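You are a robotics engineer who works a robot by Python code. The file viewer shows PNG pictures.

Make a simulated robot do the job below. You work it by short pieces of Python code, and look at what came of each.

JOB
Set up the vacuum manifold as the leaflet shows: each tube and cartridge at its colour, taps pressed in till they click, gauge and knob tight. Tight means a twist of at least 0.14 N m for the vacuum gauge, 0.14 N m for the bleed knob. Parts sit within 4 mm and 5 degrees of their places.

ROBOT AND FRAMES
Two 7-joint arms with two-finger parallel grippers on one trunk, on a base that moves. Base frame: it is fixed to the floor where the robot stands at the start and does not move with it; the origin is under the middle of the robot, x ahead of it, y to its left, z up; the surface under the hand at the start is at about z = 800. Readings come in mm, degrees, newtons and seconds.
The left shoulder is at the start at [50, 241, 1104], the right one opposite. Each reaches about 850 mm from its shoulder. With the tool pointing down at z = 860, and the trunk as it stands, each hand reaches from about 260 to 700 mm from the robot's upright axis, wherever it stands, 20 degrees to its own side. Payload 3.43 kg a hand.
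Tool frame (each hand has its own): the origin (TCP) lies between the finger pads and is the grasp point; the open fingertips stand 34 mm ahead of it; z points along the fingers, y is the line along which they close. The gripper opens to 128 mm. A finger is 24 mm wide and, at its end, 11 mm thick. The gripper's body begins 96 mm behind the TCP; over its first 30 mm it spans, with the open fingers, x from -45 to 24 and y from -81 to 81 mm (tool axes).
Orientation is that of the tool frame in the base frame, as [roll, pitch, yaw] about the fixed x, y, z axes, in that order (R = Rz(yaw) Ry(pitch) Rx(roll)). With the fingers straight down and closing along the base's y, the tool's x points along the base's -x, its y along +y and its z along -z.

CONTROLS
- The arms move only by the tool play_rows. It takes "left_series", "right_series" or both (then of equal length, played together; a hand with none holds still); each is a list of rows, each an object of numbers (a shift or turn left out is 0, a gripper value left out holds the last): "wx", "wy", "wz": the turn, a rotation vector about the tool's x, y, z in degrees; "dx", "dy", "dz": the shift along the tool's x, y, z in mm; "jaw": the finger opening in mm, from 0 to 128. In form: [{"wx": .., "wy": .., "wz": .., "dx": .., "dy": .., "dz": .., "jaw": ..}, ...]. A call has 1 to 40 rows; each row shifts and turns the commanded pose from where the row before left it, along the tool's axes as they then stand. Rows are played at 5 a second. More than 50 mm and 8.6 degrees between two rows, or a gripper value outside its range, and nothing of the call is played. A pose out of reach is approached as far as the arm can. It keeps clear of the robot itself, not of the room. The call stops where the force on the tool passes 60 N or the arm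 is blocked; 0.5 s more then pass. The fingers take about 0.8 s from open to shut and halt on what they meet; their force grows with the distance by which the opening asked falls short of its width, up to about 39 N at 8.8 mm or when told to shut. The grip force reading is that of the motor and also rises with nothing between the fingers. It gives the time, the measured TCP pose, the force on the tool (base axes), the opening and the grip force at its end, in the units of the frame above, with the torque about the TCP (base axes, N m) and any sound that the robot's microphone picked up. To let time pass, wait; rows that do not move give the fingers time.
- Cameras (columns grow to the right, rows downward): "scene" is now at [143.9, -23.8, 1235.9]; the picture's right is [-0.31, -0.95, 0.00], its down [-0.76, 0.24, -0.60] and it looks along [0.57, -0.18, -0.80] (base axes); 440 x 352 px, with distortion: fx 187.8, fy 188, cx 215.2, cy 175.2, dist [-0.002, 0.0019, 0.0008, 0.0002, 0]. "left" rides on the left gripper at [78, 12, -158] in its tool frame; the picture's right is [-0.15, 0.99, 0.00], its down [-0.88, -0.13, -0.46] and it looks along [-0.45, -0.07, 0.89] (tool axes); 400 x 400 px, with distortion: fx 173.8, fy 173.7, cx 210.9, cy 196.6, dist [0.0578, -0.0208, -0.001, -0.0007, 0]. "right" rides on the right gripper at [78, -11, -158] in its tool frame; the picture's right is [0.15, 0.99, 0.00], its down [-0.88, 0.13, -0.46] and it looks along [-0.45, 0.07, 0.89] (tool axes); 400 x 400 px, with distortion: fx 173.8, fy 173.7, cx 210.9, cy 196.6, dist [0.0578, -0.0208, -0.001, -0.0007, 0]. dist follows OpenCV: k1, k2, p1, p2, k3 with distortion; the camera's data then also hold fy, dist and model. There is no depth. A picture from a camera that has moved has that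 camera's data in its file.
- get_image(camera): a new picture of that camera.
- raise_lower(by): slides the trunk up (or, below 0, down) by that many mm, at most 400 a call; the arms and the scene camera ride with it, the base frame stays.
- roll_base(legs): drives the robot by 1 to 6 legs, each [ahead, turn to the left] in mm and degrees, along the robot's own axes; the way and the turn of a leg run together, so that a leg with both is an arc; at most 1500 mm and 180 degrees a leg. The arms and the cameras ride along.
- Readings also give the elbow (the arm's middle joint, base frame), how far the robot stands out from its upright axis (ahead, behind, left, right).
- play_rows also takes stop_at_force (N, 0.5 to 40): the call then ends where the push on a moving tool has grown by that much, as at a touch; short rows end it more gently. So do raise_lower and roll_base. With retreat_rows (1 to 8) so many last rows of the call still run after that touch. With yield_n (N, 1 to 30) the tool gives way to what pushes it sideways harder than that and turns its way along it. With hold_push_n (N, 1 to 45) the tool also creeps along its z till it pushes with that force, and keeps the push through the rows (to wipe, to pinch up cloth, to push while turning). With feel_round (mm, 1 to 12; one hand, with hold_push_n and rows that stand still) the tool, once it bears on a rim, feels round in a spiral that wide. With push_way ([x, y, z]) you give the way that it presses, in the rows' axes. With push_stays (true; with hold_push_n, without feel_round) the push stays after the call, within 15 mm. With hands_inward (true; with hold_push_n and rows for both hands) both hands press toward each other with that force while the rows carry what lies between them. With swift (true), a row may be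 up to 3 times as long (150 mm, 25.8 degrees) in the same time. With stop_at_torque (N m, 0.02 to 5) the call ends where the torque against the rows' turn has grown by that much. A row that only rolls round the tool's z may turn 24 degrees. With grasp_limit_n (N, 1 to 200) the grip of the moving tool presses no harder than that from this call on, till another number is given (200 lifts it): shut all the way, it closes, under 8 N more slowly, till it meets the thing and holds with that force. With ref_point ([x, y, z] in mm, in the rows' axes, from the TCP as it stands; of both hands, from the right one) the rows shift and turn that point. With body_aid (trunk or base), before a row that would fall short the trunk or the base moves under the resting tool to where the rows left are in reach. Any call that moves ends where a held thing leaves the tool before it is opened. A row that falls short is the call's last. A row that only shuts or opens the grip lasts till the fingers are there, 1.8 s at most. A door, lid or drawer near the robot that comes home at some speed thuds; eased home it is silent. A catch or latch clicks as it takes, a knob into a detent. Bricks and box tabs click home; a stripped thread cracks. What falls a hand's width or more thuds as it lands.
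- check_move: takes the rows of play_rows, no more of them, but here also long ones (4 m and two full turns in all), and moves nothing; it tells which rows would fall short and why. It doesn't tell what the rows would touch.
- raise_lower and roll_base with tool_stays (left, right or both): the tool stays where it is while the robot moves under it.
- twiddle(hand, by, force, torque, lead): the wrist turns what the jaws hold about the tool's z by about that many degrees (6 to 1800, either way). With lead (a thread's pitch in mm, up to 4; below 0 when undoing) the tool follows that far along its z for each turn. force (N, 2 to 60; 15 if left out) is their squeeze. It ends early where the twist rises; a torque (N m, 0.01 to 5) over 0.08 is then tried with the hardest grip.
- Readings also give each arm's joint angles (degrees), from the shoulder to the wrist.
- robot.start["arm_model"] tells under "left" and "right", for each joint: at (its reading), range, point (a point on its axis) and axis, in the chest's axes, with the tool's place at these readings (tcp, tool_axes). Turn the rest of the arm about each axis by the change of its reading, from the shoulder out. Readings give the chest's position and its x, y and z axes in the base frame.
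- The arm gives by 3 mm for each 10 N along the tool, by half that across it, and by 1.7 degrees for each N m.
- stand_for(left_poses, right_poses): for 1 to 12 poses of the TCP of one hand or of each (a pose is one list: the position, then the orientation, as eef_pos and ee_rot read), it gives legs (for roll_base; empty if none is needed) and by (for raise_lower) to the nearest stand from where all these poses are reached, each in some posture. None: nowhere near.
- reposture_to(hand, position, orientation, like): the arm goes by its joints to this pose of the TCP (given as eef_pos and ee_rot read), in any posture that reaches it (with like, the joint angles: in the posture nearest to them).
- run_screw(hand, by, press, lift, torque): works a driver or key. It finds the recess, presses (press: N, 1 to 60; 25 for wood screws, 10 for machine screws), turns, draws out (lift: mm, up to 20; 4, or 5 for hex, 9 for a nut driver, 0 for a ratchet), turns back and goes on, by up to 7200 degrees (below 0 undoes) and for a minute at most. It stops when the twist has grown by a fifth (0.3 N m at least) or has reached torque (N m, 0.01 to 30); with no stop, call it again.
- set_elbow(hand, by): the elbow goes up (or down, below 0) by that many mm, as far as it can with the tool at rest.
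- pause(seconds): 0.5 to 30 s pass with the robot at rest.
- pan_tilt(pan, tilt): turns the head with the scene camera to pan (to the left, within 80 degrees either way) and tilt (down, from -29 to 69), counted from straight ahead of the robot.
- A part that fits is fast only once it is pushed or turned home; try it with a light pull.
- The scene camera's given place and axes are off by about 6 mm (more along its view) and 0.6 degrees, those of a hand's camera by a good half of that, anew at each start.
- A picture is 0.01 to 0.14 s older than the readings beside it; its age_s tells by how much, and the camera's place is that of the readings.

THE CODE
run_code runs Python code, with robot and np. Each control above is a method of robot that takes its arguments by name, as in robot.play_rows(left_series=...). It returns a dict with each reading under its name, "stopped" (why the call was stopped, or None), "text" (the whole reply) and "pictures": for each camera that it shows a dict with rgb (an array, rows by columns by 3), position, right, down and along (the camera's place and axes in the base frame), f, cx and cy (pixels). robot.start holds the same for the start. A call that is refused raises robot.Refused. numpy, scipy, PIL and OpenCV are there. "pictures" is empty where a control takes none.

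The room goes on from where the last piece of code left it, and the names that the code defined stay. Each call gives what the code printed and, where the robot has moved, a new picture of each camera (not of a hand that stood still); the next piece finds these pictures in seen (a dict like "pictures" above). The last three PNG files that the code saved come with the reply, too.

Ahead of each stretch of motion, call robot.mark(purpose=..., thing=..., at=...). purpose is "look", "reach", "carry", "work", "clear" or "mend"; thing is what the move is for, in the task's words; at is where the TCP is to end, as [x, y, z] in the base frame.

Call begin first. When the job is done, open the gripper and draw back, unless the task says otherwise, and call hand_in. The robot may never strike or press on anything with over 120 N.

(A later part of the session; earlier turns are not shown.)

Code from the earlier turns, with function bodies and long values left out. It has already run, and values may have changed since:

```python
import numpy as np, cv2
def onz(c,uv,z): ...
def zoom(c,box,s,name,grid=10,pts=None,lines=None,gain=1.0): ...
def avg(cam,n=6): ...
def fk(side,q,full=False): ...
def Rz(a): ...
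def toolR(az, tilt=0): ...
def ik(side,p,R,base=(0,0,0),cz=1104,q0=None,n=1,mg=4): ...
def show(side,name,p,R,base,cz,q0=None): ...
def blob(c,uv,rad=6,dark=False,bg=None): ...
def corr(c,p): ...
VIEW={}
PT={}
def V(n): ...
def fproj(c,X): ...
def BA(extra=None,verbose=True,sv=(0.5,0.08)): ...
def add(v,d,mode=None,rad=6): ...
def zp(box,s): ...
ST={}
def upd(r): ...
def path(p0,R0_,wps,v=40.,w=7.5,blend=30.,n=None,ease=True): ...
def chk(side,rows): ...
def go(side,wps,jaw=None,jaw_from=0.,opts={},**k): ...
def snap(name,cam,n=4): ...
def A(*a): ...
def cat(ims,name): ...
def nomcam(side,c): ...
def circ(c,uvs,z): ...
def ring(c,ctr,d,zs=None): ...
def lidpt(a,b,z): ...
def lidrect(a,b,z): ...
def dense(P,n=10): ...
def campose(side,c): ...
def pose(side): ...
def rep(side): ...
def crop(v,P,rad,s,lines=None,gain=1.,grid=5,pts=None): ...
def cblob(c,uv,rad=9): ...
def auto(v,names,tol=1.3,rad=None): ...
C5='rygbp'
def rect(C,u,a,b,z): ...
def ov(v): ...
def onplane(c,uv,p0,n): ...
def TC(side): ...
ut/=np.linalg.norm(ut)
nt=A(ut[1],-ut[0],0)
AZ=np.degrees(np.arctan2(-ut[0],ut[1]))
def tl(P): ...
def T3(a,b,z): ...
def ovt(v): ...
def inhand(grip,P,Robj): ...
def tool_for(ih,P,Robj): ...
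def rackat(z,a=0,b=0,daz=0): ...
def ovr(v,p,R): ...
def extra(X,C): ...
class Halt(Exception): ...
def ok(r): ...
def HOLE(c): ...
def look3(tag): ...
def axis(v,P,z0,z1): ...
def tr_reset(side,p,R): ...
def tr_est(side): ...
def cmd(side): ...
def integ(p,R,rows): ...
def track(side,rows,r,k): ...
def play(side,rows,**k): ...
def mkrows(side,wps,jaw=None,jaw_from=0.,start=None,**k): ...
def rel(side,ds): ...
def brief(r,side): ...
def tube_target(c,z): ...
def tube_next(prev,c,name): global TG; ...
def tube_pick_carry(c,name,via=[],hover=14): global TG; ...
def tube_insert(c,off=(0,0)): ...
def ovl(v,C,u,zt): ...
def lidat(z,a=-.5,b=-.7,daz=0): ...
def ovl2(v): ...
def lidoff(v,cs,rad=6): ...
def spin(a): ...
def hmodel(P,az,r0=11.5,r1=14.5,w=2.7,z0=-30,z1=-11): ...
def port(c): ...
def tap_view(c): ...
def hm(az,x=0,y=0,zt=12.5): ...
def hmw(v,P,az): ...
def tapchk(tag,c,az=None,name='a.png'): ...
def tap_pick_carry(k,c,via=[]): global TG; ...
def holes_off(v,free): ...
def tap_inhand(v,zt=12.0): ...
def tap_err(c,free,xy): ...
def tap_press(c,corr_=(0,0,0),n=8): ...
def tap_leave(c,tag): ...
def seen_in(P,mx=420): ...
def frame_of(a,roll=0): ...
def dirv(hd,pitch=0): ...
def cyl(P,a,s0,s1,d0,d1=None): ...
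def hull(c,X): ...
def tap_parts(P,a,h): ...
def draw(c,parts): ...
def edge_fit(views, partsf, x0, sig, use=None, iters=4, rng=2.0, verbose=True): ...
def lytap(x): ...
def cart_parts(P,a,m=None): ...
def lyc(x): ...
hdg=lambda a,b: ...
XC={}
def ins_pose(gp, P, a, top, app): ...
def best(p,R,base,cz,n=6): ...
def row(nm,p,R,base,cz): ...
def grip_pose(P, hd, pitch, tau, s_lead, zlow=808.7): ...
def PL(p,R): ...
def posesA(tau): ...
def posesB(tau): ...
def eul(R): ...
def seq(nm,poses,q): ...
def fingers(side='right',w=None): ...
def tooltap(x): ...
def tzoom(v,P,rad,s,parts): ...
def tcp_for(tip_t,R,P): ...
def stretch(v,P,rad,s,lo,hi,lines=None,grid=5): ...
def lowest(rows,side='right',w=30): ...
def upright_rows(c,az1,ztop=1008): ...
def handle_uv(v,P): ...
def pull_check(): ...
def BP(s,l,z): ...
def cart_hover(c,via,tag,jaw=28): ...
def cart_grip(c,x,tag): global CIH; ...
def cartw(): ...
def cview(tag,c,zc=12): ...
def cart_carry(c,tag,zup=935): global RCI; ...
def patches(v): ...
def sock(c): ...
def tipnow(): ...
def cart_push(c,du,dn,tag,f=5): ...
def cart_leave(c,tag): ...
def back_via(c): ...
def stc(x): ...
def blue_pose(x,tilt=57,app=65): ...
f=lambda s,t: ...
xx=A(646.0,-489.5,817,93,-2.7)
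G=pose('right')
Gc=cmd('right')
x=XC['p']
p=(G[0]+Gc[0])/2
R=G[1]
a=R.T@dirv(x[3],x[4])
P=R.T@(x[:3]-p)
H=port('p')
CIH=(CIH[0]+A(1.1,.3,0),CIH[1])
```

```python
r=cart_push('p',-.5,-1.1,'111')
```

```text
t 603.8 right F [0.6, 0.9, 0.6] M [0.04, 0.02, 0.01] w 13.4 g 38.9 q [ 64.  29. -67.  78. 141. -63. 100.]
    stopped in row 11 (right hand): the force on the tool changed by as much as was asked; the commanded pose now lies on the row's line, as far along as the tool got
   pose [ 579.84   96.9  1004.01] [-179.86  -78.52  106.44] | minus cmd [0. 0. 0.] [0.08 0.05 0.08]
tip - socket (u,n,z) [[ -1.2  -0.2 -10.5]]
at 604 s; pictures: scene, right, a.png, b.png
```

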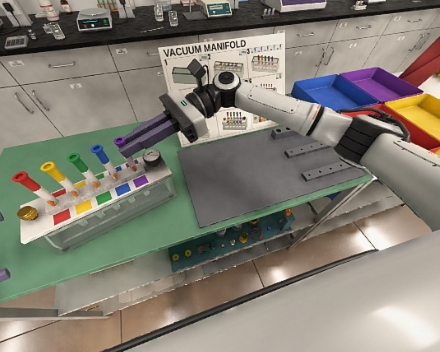

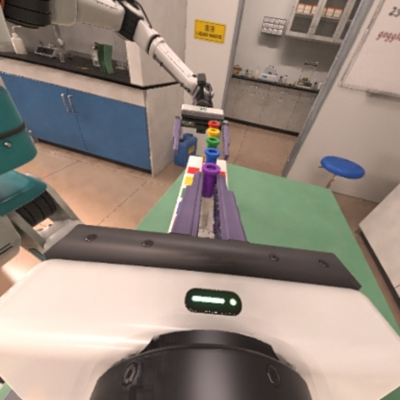

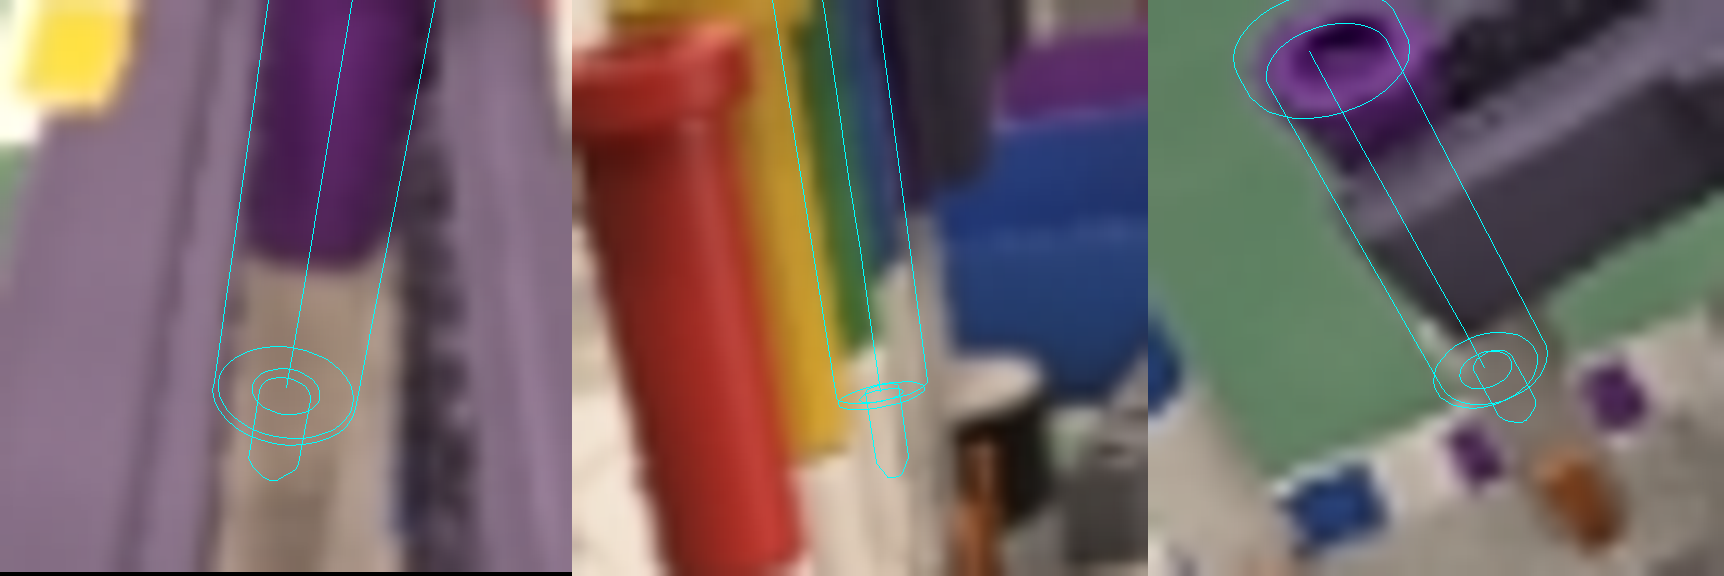

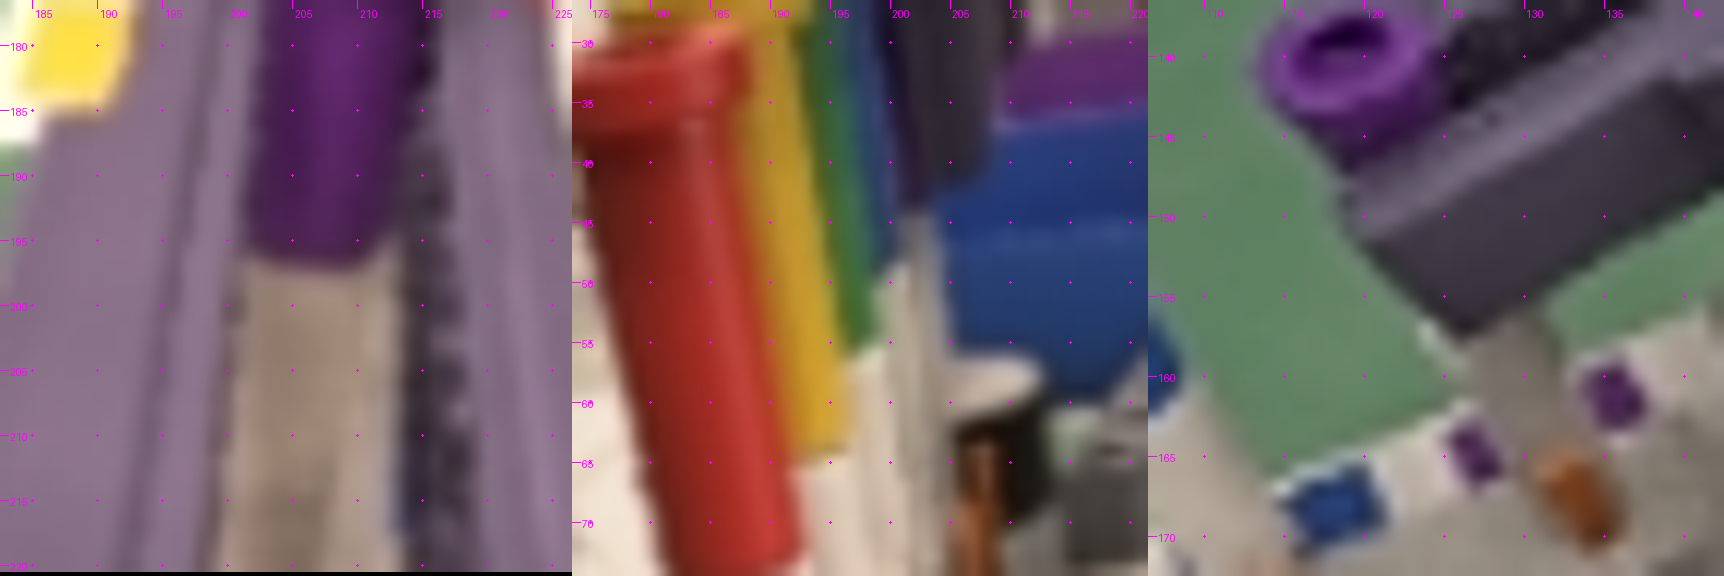

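```python
p,R=cmd('right'); end=T3(-265,0,1030); RE=toolR(AZ-90,-52)
robot.mark(purpose='clear',thing='purple cartridge',at=end.round().tolist())
rows=[dict(jaw=30),dict()]+mkrows('right',[(p-R[:,2]*45,R),(end,RE)],v=22,w=6,jaw=90,jaw_from=.45,blend=20)
t=chk('right',rows); print(len(rows),t)
if 'every row' in t:
    ok(play('right',rows))
    for v,cam in (('R112','right'),('L112','left'),('S112','scene')): snap(v,cam,10)
    zoom(VIEW['S112'][1],(0,125,190,260),8,'a.png',grid=0,gain=1.15)
    zoom(VIEW['R112'][1],(140,50,290,200),7,'b.png',grid=10)
    zoom(VIEW['L112'][1],(130,10,270,220),5,'c.png',grid=10)
```

```text
12 every row is in reach
t 606.9 right F [0.5, 0.0, 0.7] M [-0.01, 0.0, -0.01] w 89.9 g 0.1 q [ 82.  39. -73.  72. 130. -83. 108.]
   pose [ 625.65  -50.69 1030.43] [-179.79  -52.29  106.17] | minus cmd [ 0.42 -0.75  0.21] [ 0.25  0.21 -0.14]
at 607 s; pictures: scene, right, a.png, b.png, c.png
```

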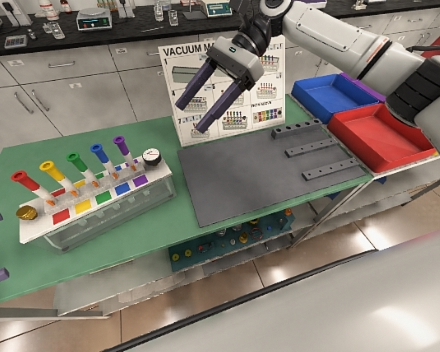

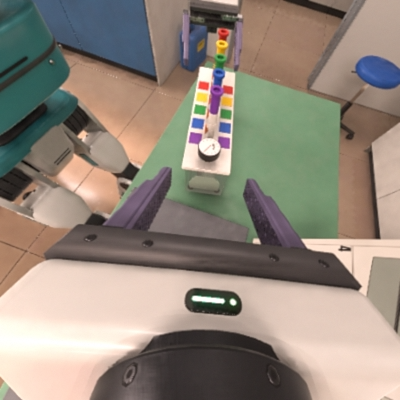

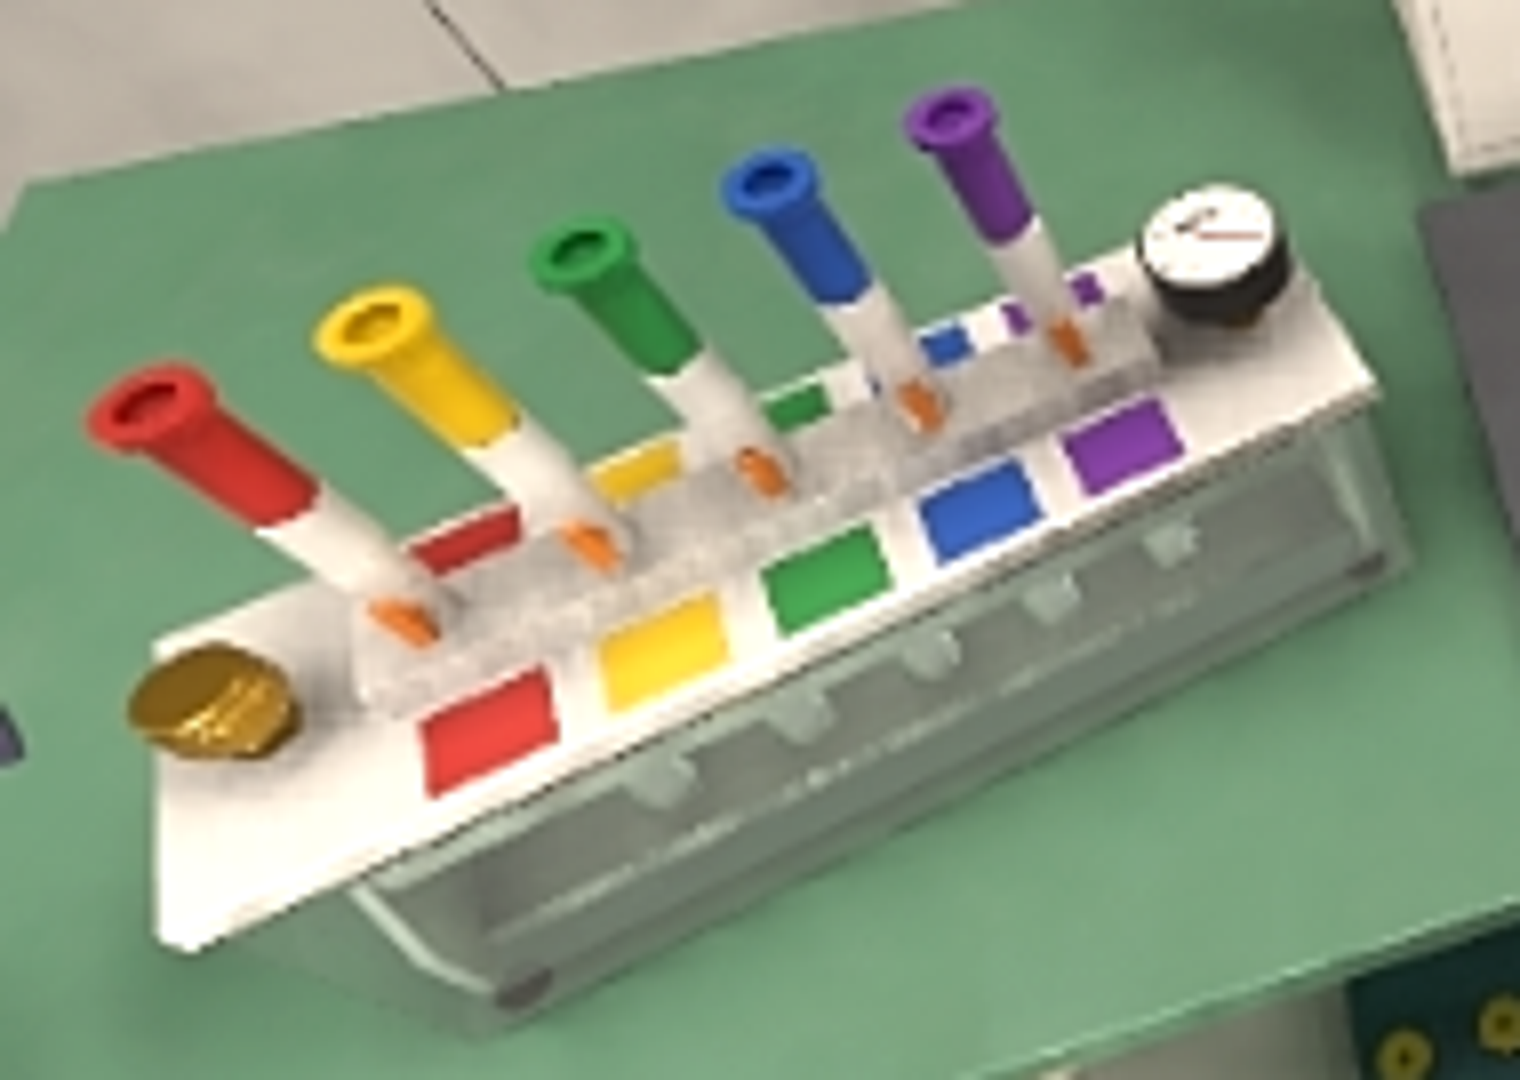

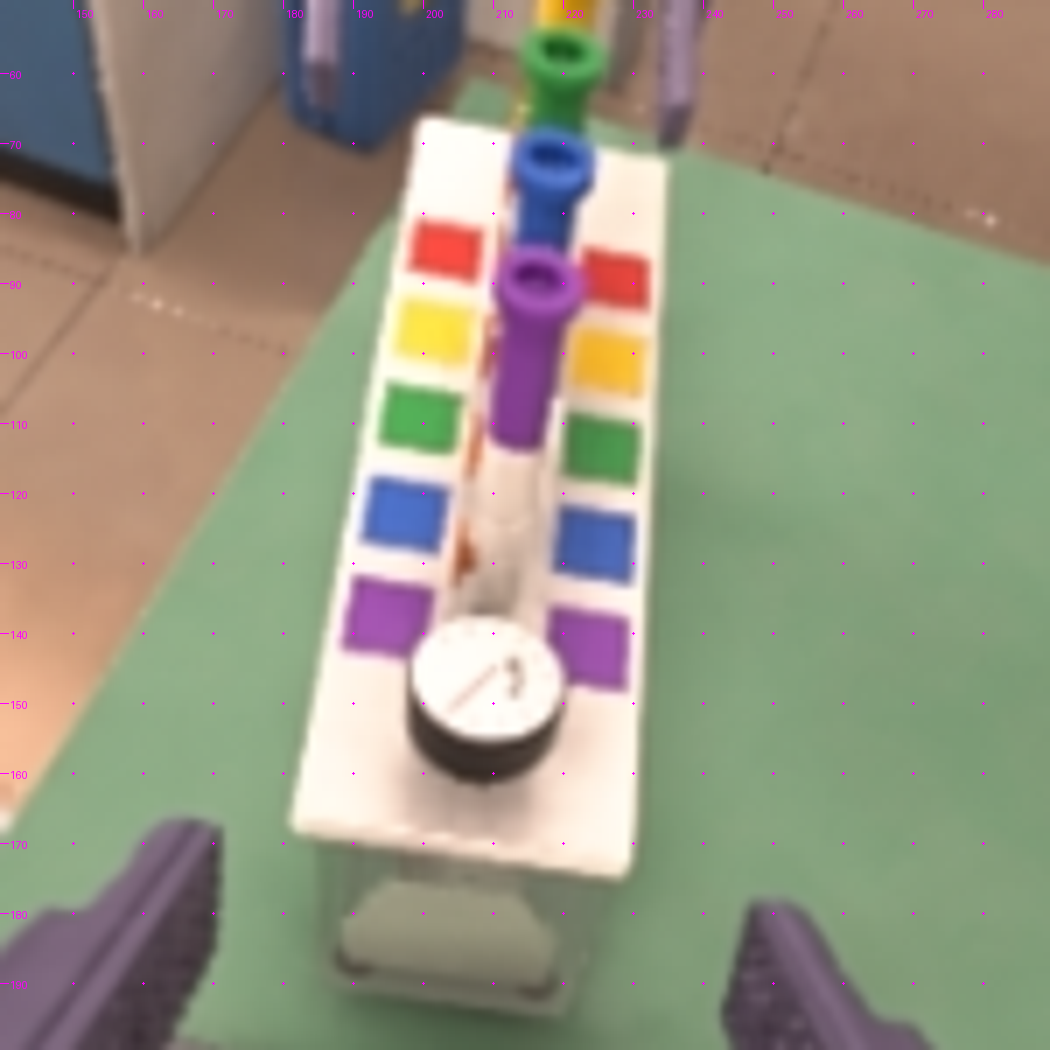

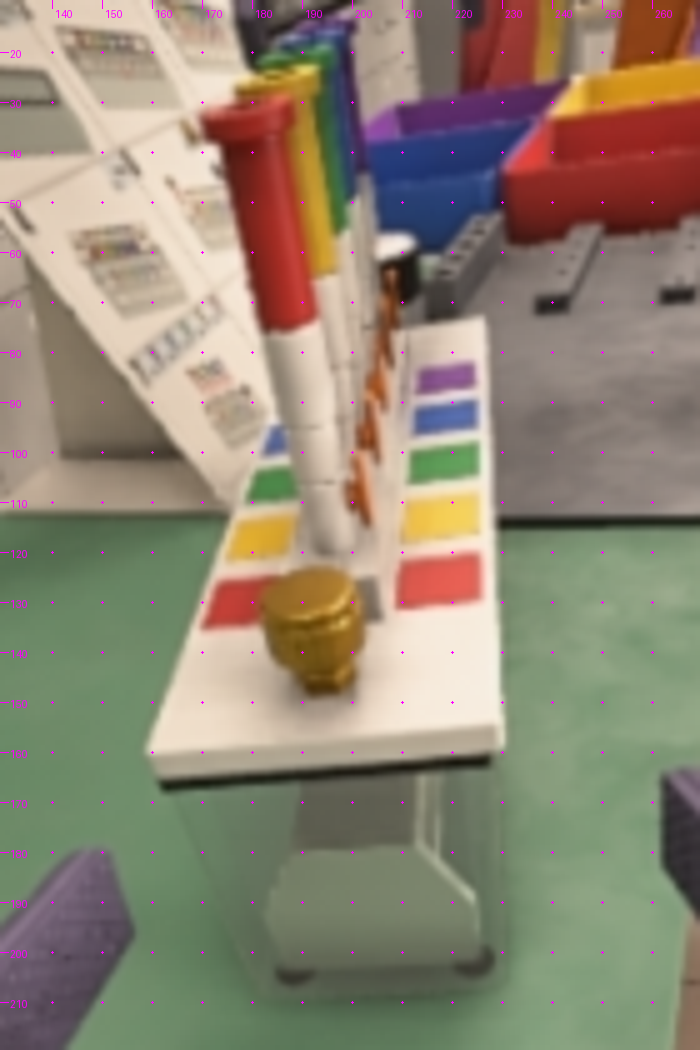

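```python
tops={}
for c in C5:
    S=sock(c); x=edge_fit(['S112','R112'],lambda x:cart_parts(A(*x[:3]),A(0,0,-1))[:2],S+[0,0,60],A(3,3,3),use=[0],verbose=False); tops[c]=x
    print(c,'top - socket (u,n,z)',(tl(x)-tl(S)).round(1))
Z=zp((140,50),7); c=V('R112')
lid=[onz(c,Z(*q),913) for q in ((417,117),(668,157),(290,822),(632,866))]; print('lid corners',tl(A(*lid)).round(1).tolist(),'centre',tl(np.mean(lid,0)).round(1))
ft=[onz(c,Z(*q),800) for q in ((352,967),(537,989))]; print('feet R',tl(A(*ft)).round(1).tolist())
Z=zp((130,10),5); c=V('L112')
lidL=[onz(c,Z(*q),913) for q in ((147,752),(503,722))]; ftL=[onz(c,Z(*q),800) for q in ((294,972),(474,962))]; gk=[onz(c,Z(*q),902) for q in ((160,782),(491,760))]
print('L: lid',tl(A(*lidL)).round(1).tolist(),'feet',tl(A(*ftL)).round(1).tolist(),'gasket',tl(A(*gk)).round(1).tolist())
Z=zp((0,125),8); c=V('S112')
print('S: lid front corners',tl(A(*[onz(c,Z(*q),913) for q in ((160,935),(1378,385))])).round(1).tolist(),'feet',tl(A(*[onz(c,Z(*q),800) for q in ((524,988),(1366,566))])).round(1).tolist())
print('earlier feet',{k:tl(PT[k]).round(1).tolist() for k in ('g_BR','g_FR','g_BL','g_FL')})
cat([zoom(VIEW[v][1],(135,140,170,170),16,'/tmp/t.bmp',grid=0) for v in ('S72','S112')],'a.png')
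cat([zoom(VIEW[v][1],(150,0,440,250),3,'/tmp/t.bmp',grid=0) for v in ('S62','S112')],'b.png')
```

```text
r top - socket (u,n,z) [[-4.2 -3.4 62.7]]
y top - socket (u,n,z) [[-2.7 -1.5 61.6]]
g top - socket (u,n,z) [[ 0.5 -2.9 58.9]]
b top - socket (u,n,z) [[-0.8 -1.2 59.8]]
p top - socket (u,n,z) [[-0.4 -1.1 58.7]]
lid corners [[158.3, -50.8, 913.0], [162.5, 45.1, 913.0], [-159.0, -49.2, 913.0], [-157.5, 45.3, 913.0]] centre [[  1.1  -2.4 913. ]]
feet R [[-141.5, -33.9, 800.0], [-140.4, 34.0, 800.0]]
L: lid [[154.3, 41.4, 913.0], [154.2, -51.2, 913.0]] feet [[139.7, 31.0, 800.0], [139.3, -35.6, 800.0]] gasket [[153.0, 42.2, 902.0], [154.7, -47.6, 902.0]]
S: lid front corners [[153.4, -48.4, 913.0], [-159.3, -51.1, 913.0]] feet [[138.9, -35.3, 800.0], [-139.7, -35.2, 800.0]]
earlier feet {'g_BR': [[-140.1, 33.1, 799.0]], 'g_FR': [[-140.2, -33.0, 799.0]], 'g_BL': [[139.7, 33.4, 799.0]], 'g_FL': [[140.3, -32.9, 799.1]]}
at 607 s; pictures: a.png, b.png
```

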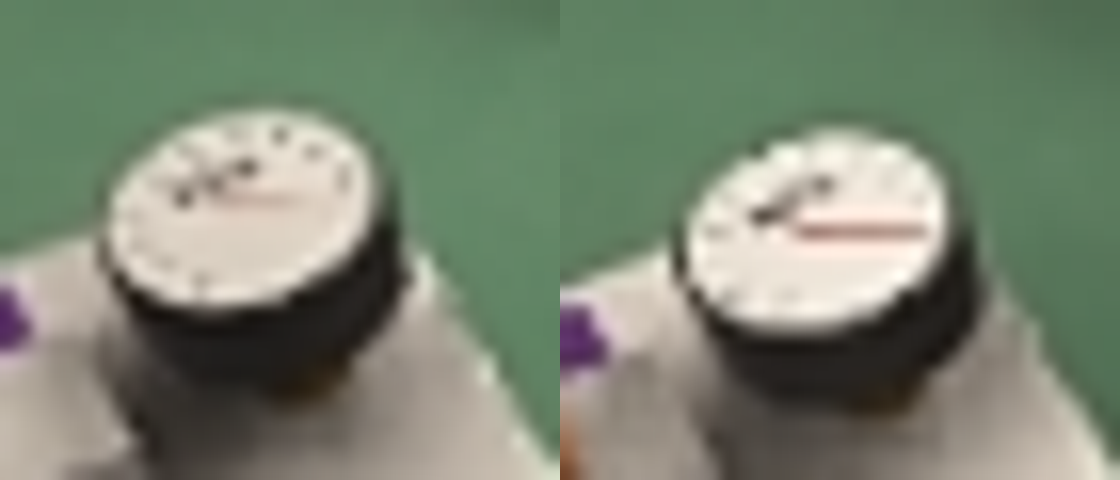

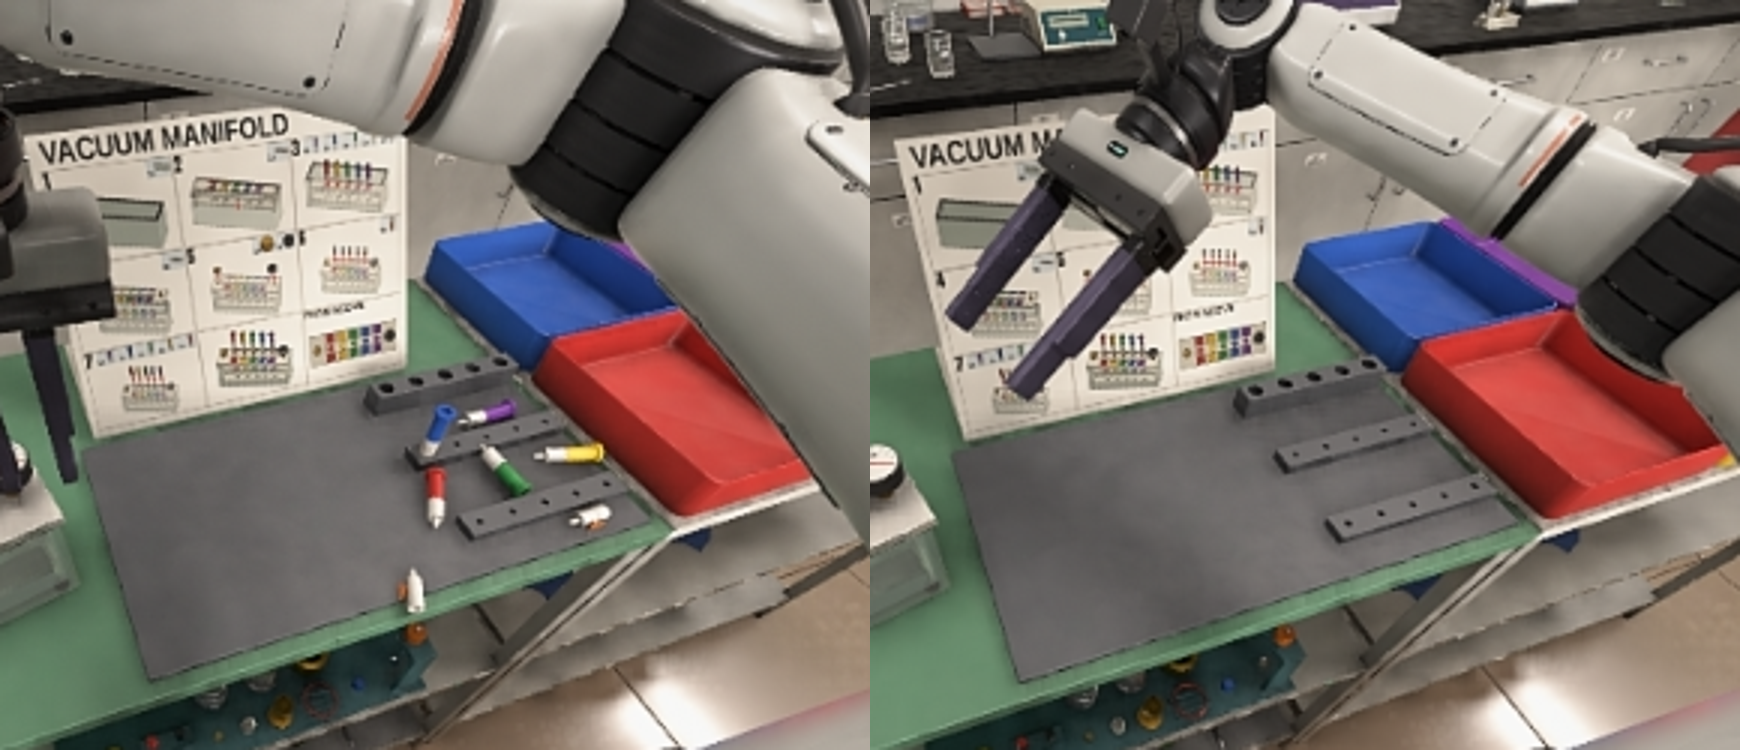

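```python
print({k:tl(PT[k]).round(1).tolist() for k in PT if k[:2] in('M_','K_','H_')})
for v,cam in (('R112','right'),('L112','left'),('S112','scene')): snap(v,cam,16)
zoom(VIEW['L112'][1],(150,140,240,215),16,'a.png',grid=5,gain=1.0)
zoom(VIEW['R112'][1],(172,155,240,202),20,'b.png',grid=5,gain=1.0)
```

```text
{'K_BR': [[-155.8, 46.4, 900.3]], 'K_FR': [[-155.5, -44.8, 899.6]], 'H_b': [[-43.3, -0.6, 864.7]], 'H_g': [[-1.6, -0.4, 864.7]], 'H_p': [[-84.7, -0.3, 864.7]], 'H_r': [[82.0, -1.0, 864.8]], 'H_y': [[40.0, -0.6, 864.6]], 'M_BL': [[154.6, 44.3, 902.4]], 'M_BR': [[-155.6, 44.4, 902.1]], 'M_FL': [[154.5, -46.0, 901.9]], 'M_FR': [[-155.3, -45.4, 902.0]]}
at 607 s; pictures: a.png, b.png
```

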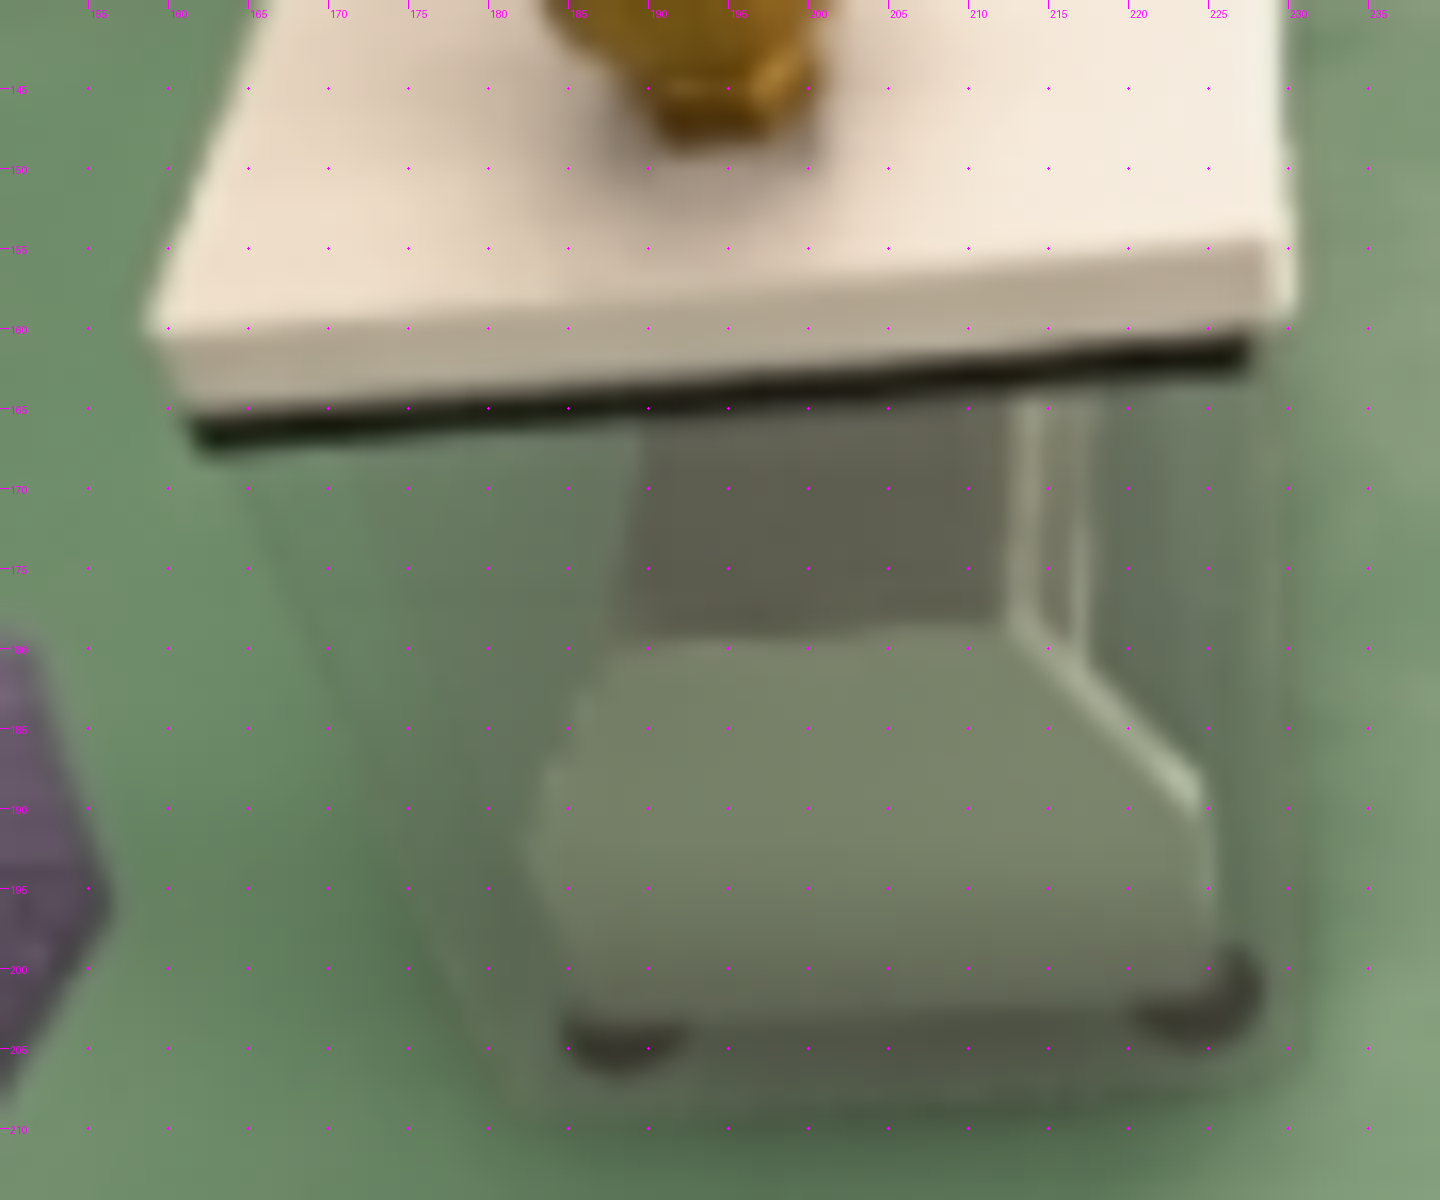

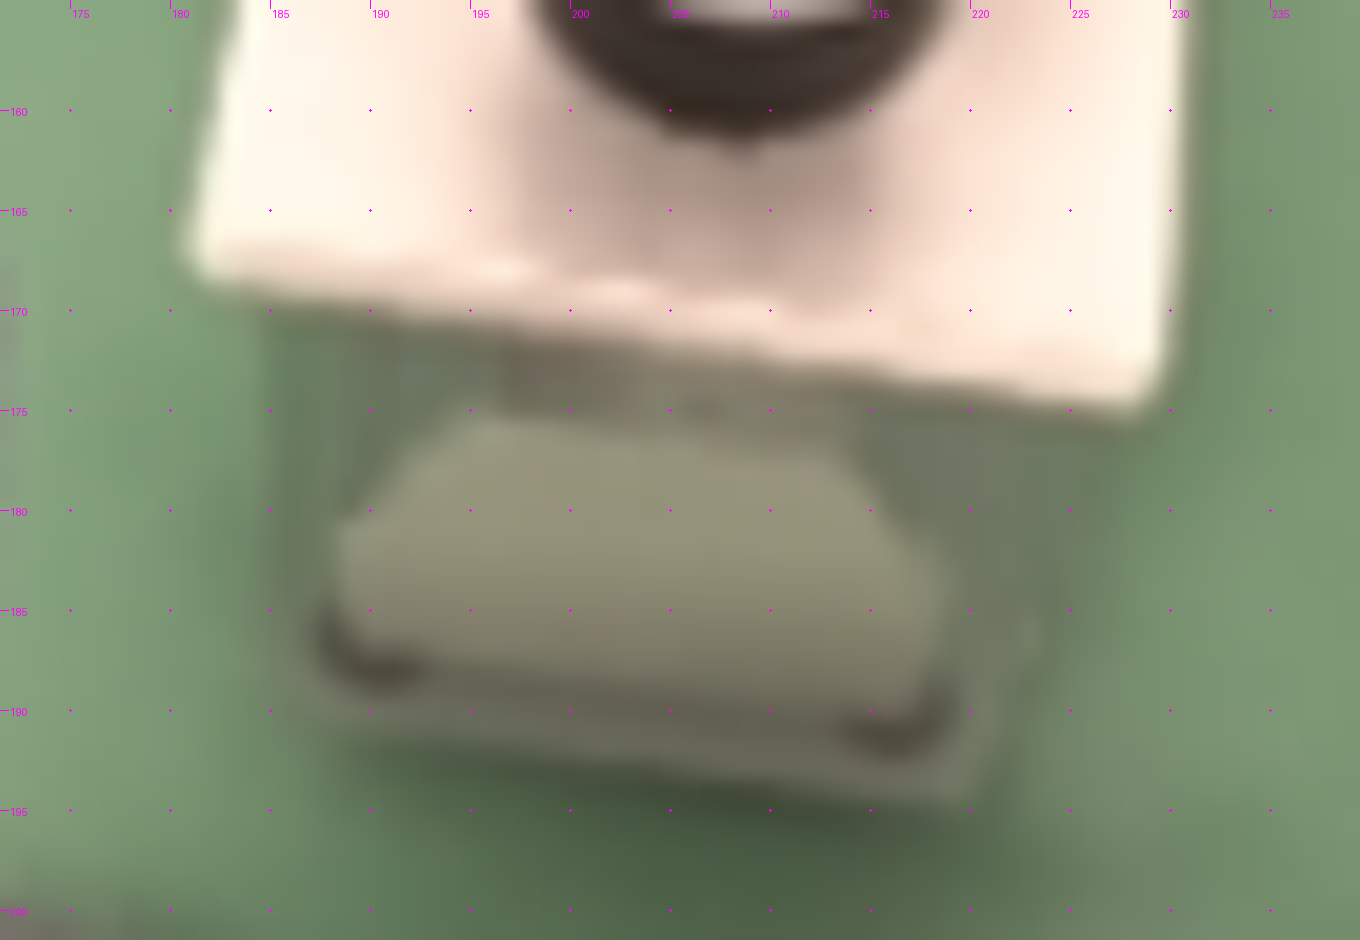

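```python
Z=zp((0,125),8); c=V('S112')
for k,q,w_ in zip(C5,((150,402),(373,323),(584,248),(770,181),(951,116)),((287,497),(492,425),(672,358),(845,286),(1012,228))):
    print(k,'flange',tl(onz(c,Z(*q),1020.5)).round(1).tolist())
ims=[]
for v,P,rad,s in (('L112',sock('r')+[0,0,20],52,7),('S112',sock('y')+[0,0,25],52,7)):
    L=[]
    for k in ('r' if v[0]=='L' else 'ryg'):
        S=sock(k)+(A(0,0,0)-1.2*nt-(1.2*ut if v[0]=='S' else 0)); L+=draw(V(v),cart_parts(S+[0,0,60],A(0,0,-1))[:2]+[cyl(S,A(0,0,-1),0,33.5,14)])
    ims.append(crop(v,P,rad,s,lines=L,grid=0))
cat(ims,'a.png'); print(ST['left_width'],ST['right_width'],ST['left_force'],ST['right_force'],tl(pose('left')[0]),tl(pose('right')[0]))
```

```text
r flange [[79.2, -3.6, 1020.5]]
y flange [[38.0, -4.0, 1020.5]]
g flange [[-4.3, -4.3, 1020.5]]
b flange [[-44.8, -4.4, 1020.5]]
p flange [[-87.2, -4.5, 1020.5]]
128.2 89.9 [0.8, -0.1, 1.4] [0.5, 0.0, 0.7] [[220.26 -25.23 915.19]] [[-266.67    0.36 1030.43]]
at 607 s; pictures: a.png
```

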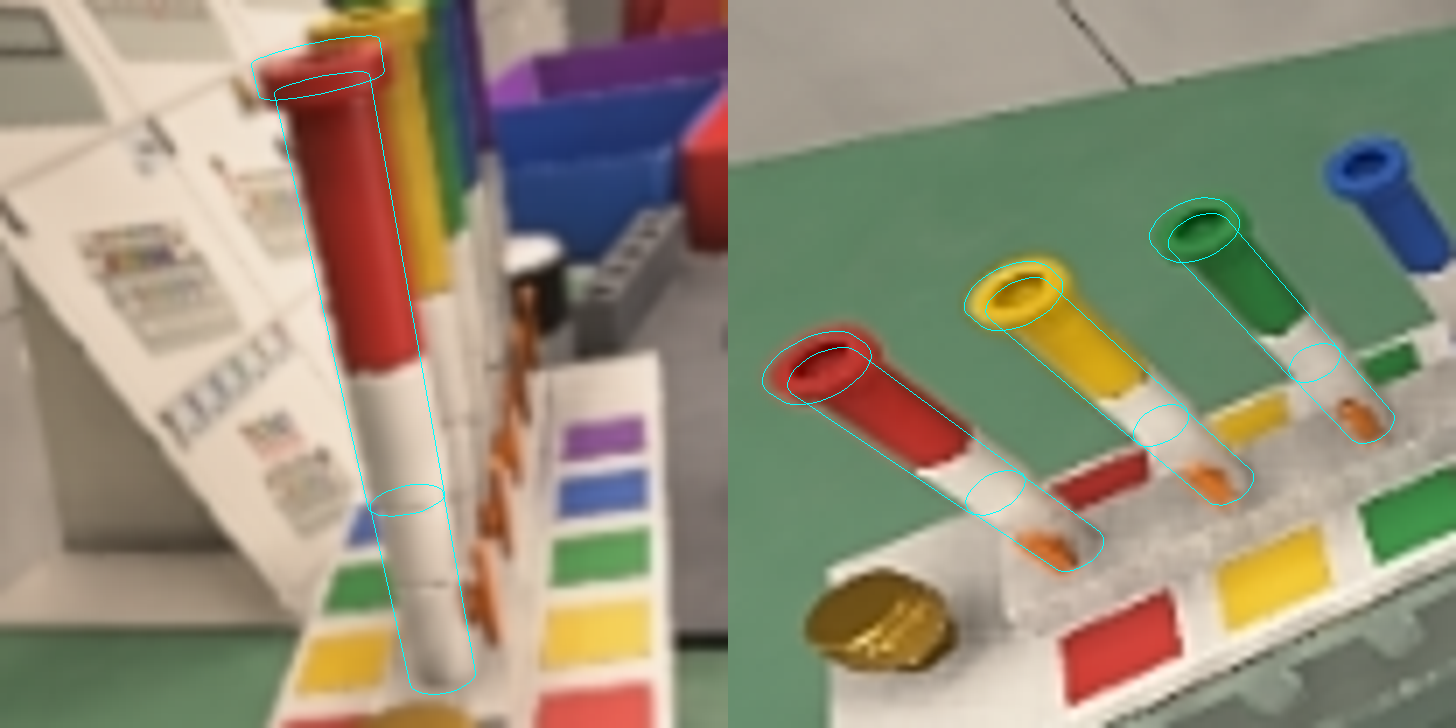

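```python
p,R=cmd('left'); end=p-R[:,2]*85+A(0,0,25)
rows=mkrows('left',[(end,R)],v=24); t=chk('left',rows); print(t)
if 'every row' in t:
    robot.mark(purpose='clear',thing='vacuum manifold',at=end.round().tolist())
    ok(play('left',rows)); snap('S113','scene',8); zoom(VIEW['S113'][1],(0,125,190,260),7,'a.png',grid=0,gain=1.15)
```

```text
every row is in reach
t 608.5 left F [0.1, -0.4, 0.2] M [-0.01, 0.0, 0.0] w 128.2 g 0.0 q [  75.  103.  -96.   89.  -15.   77. -108.]
   pose [433.18 481.76 973.43] [-179.41  -67.95  -68.46] | minus cmd [-1.03  0.28  0.6 ] [ 0.03  0.07 -0.02]
at 609 s; pictures: scene, left, a.png
```

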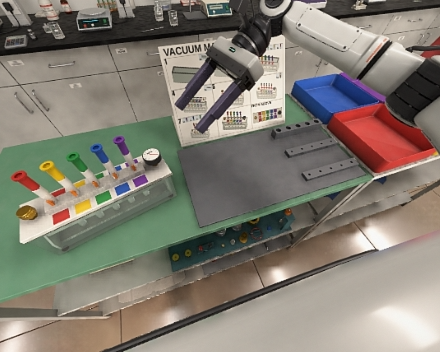

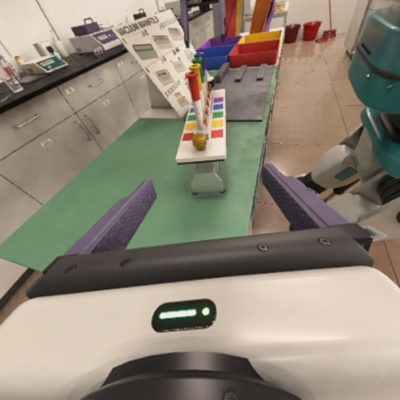

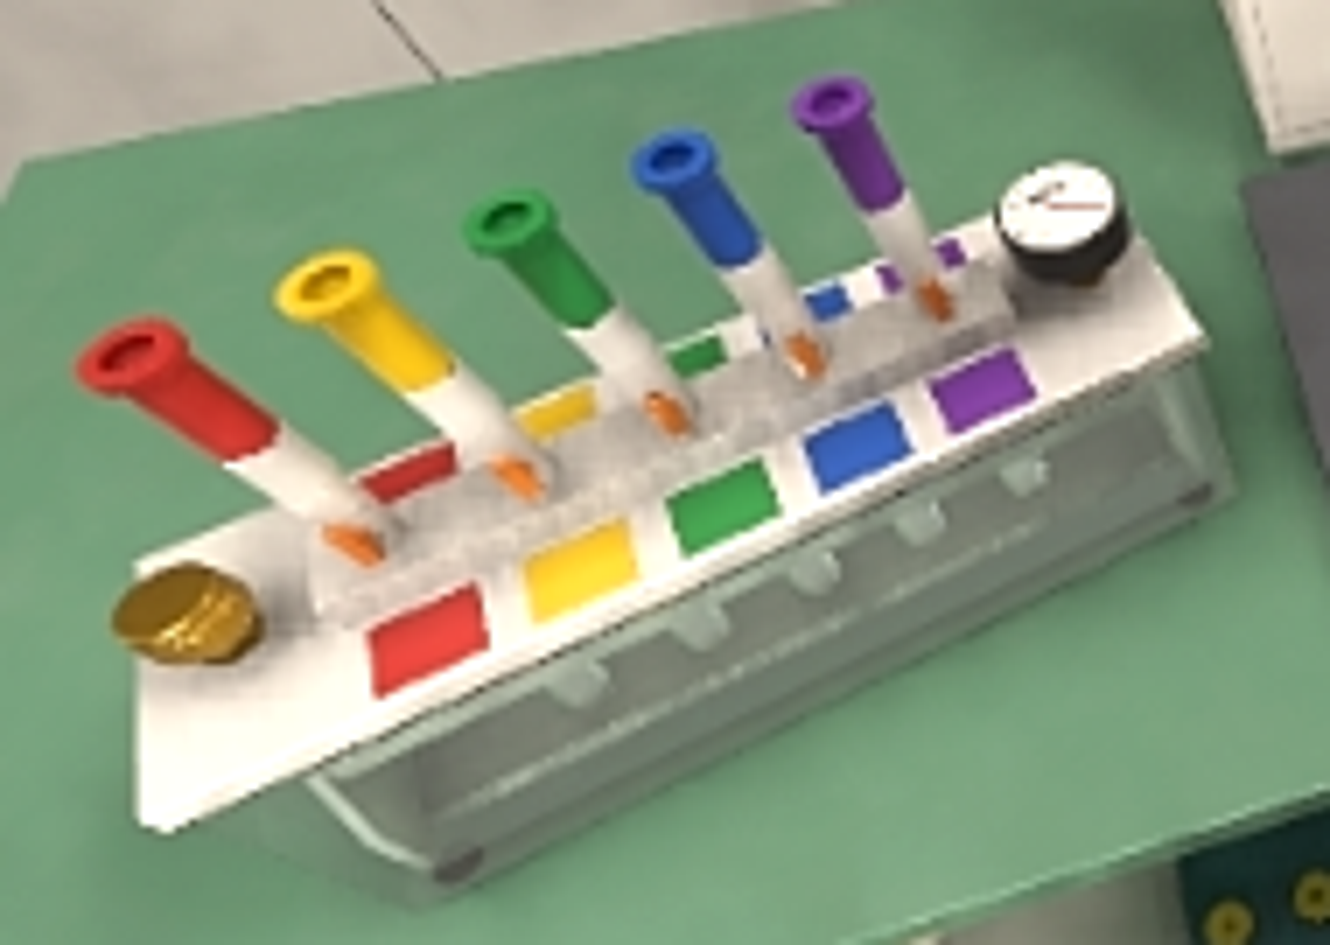

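Request:
hand_in()

```text
Handed in.
```

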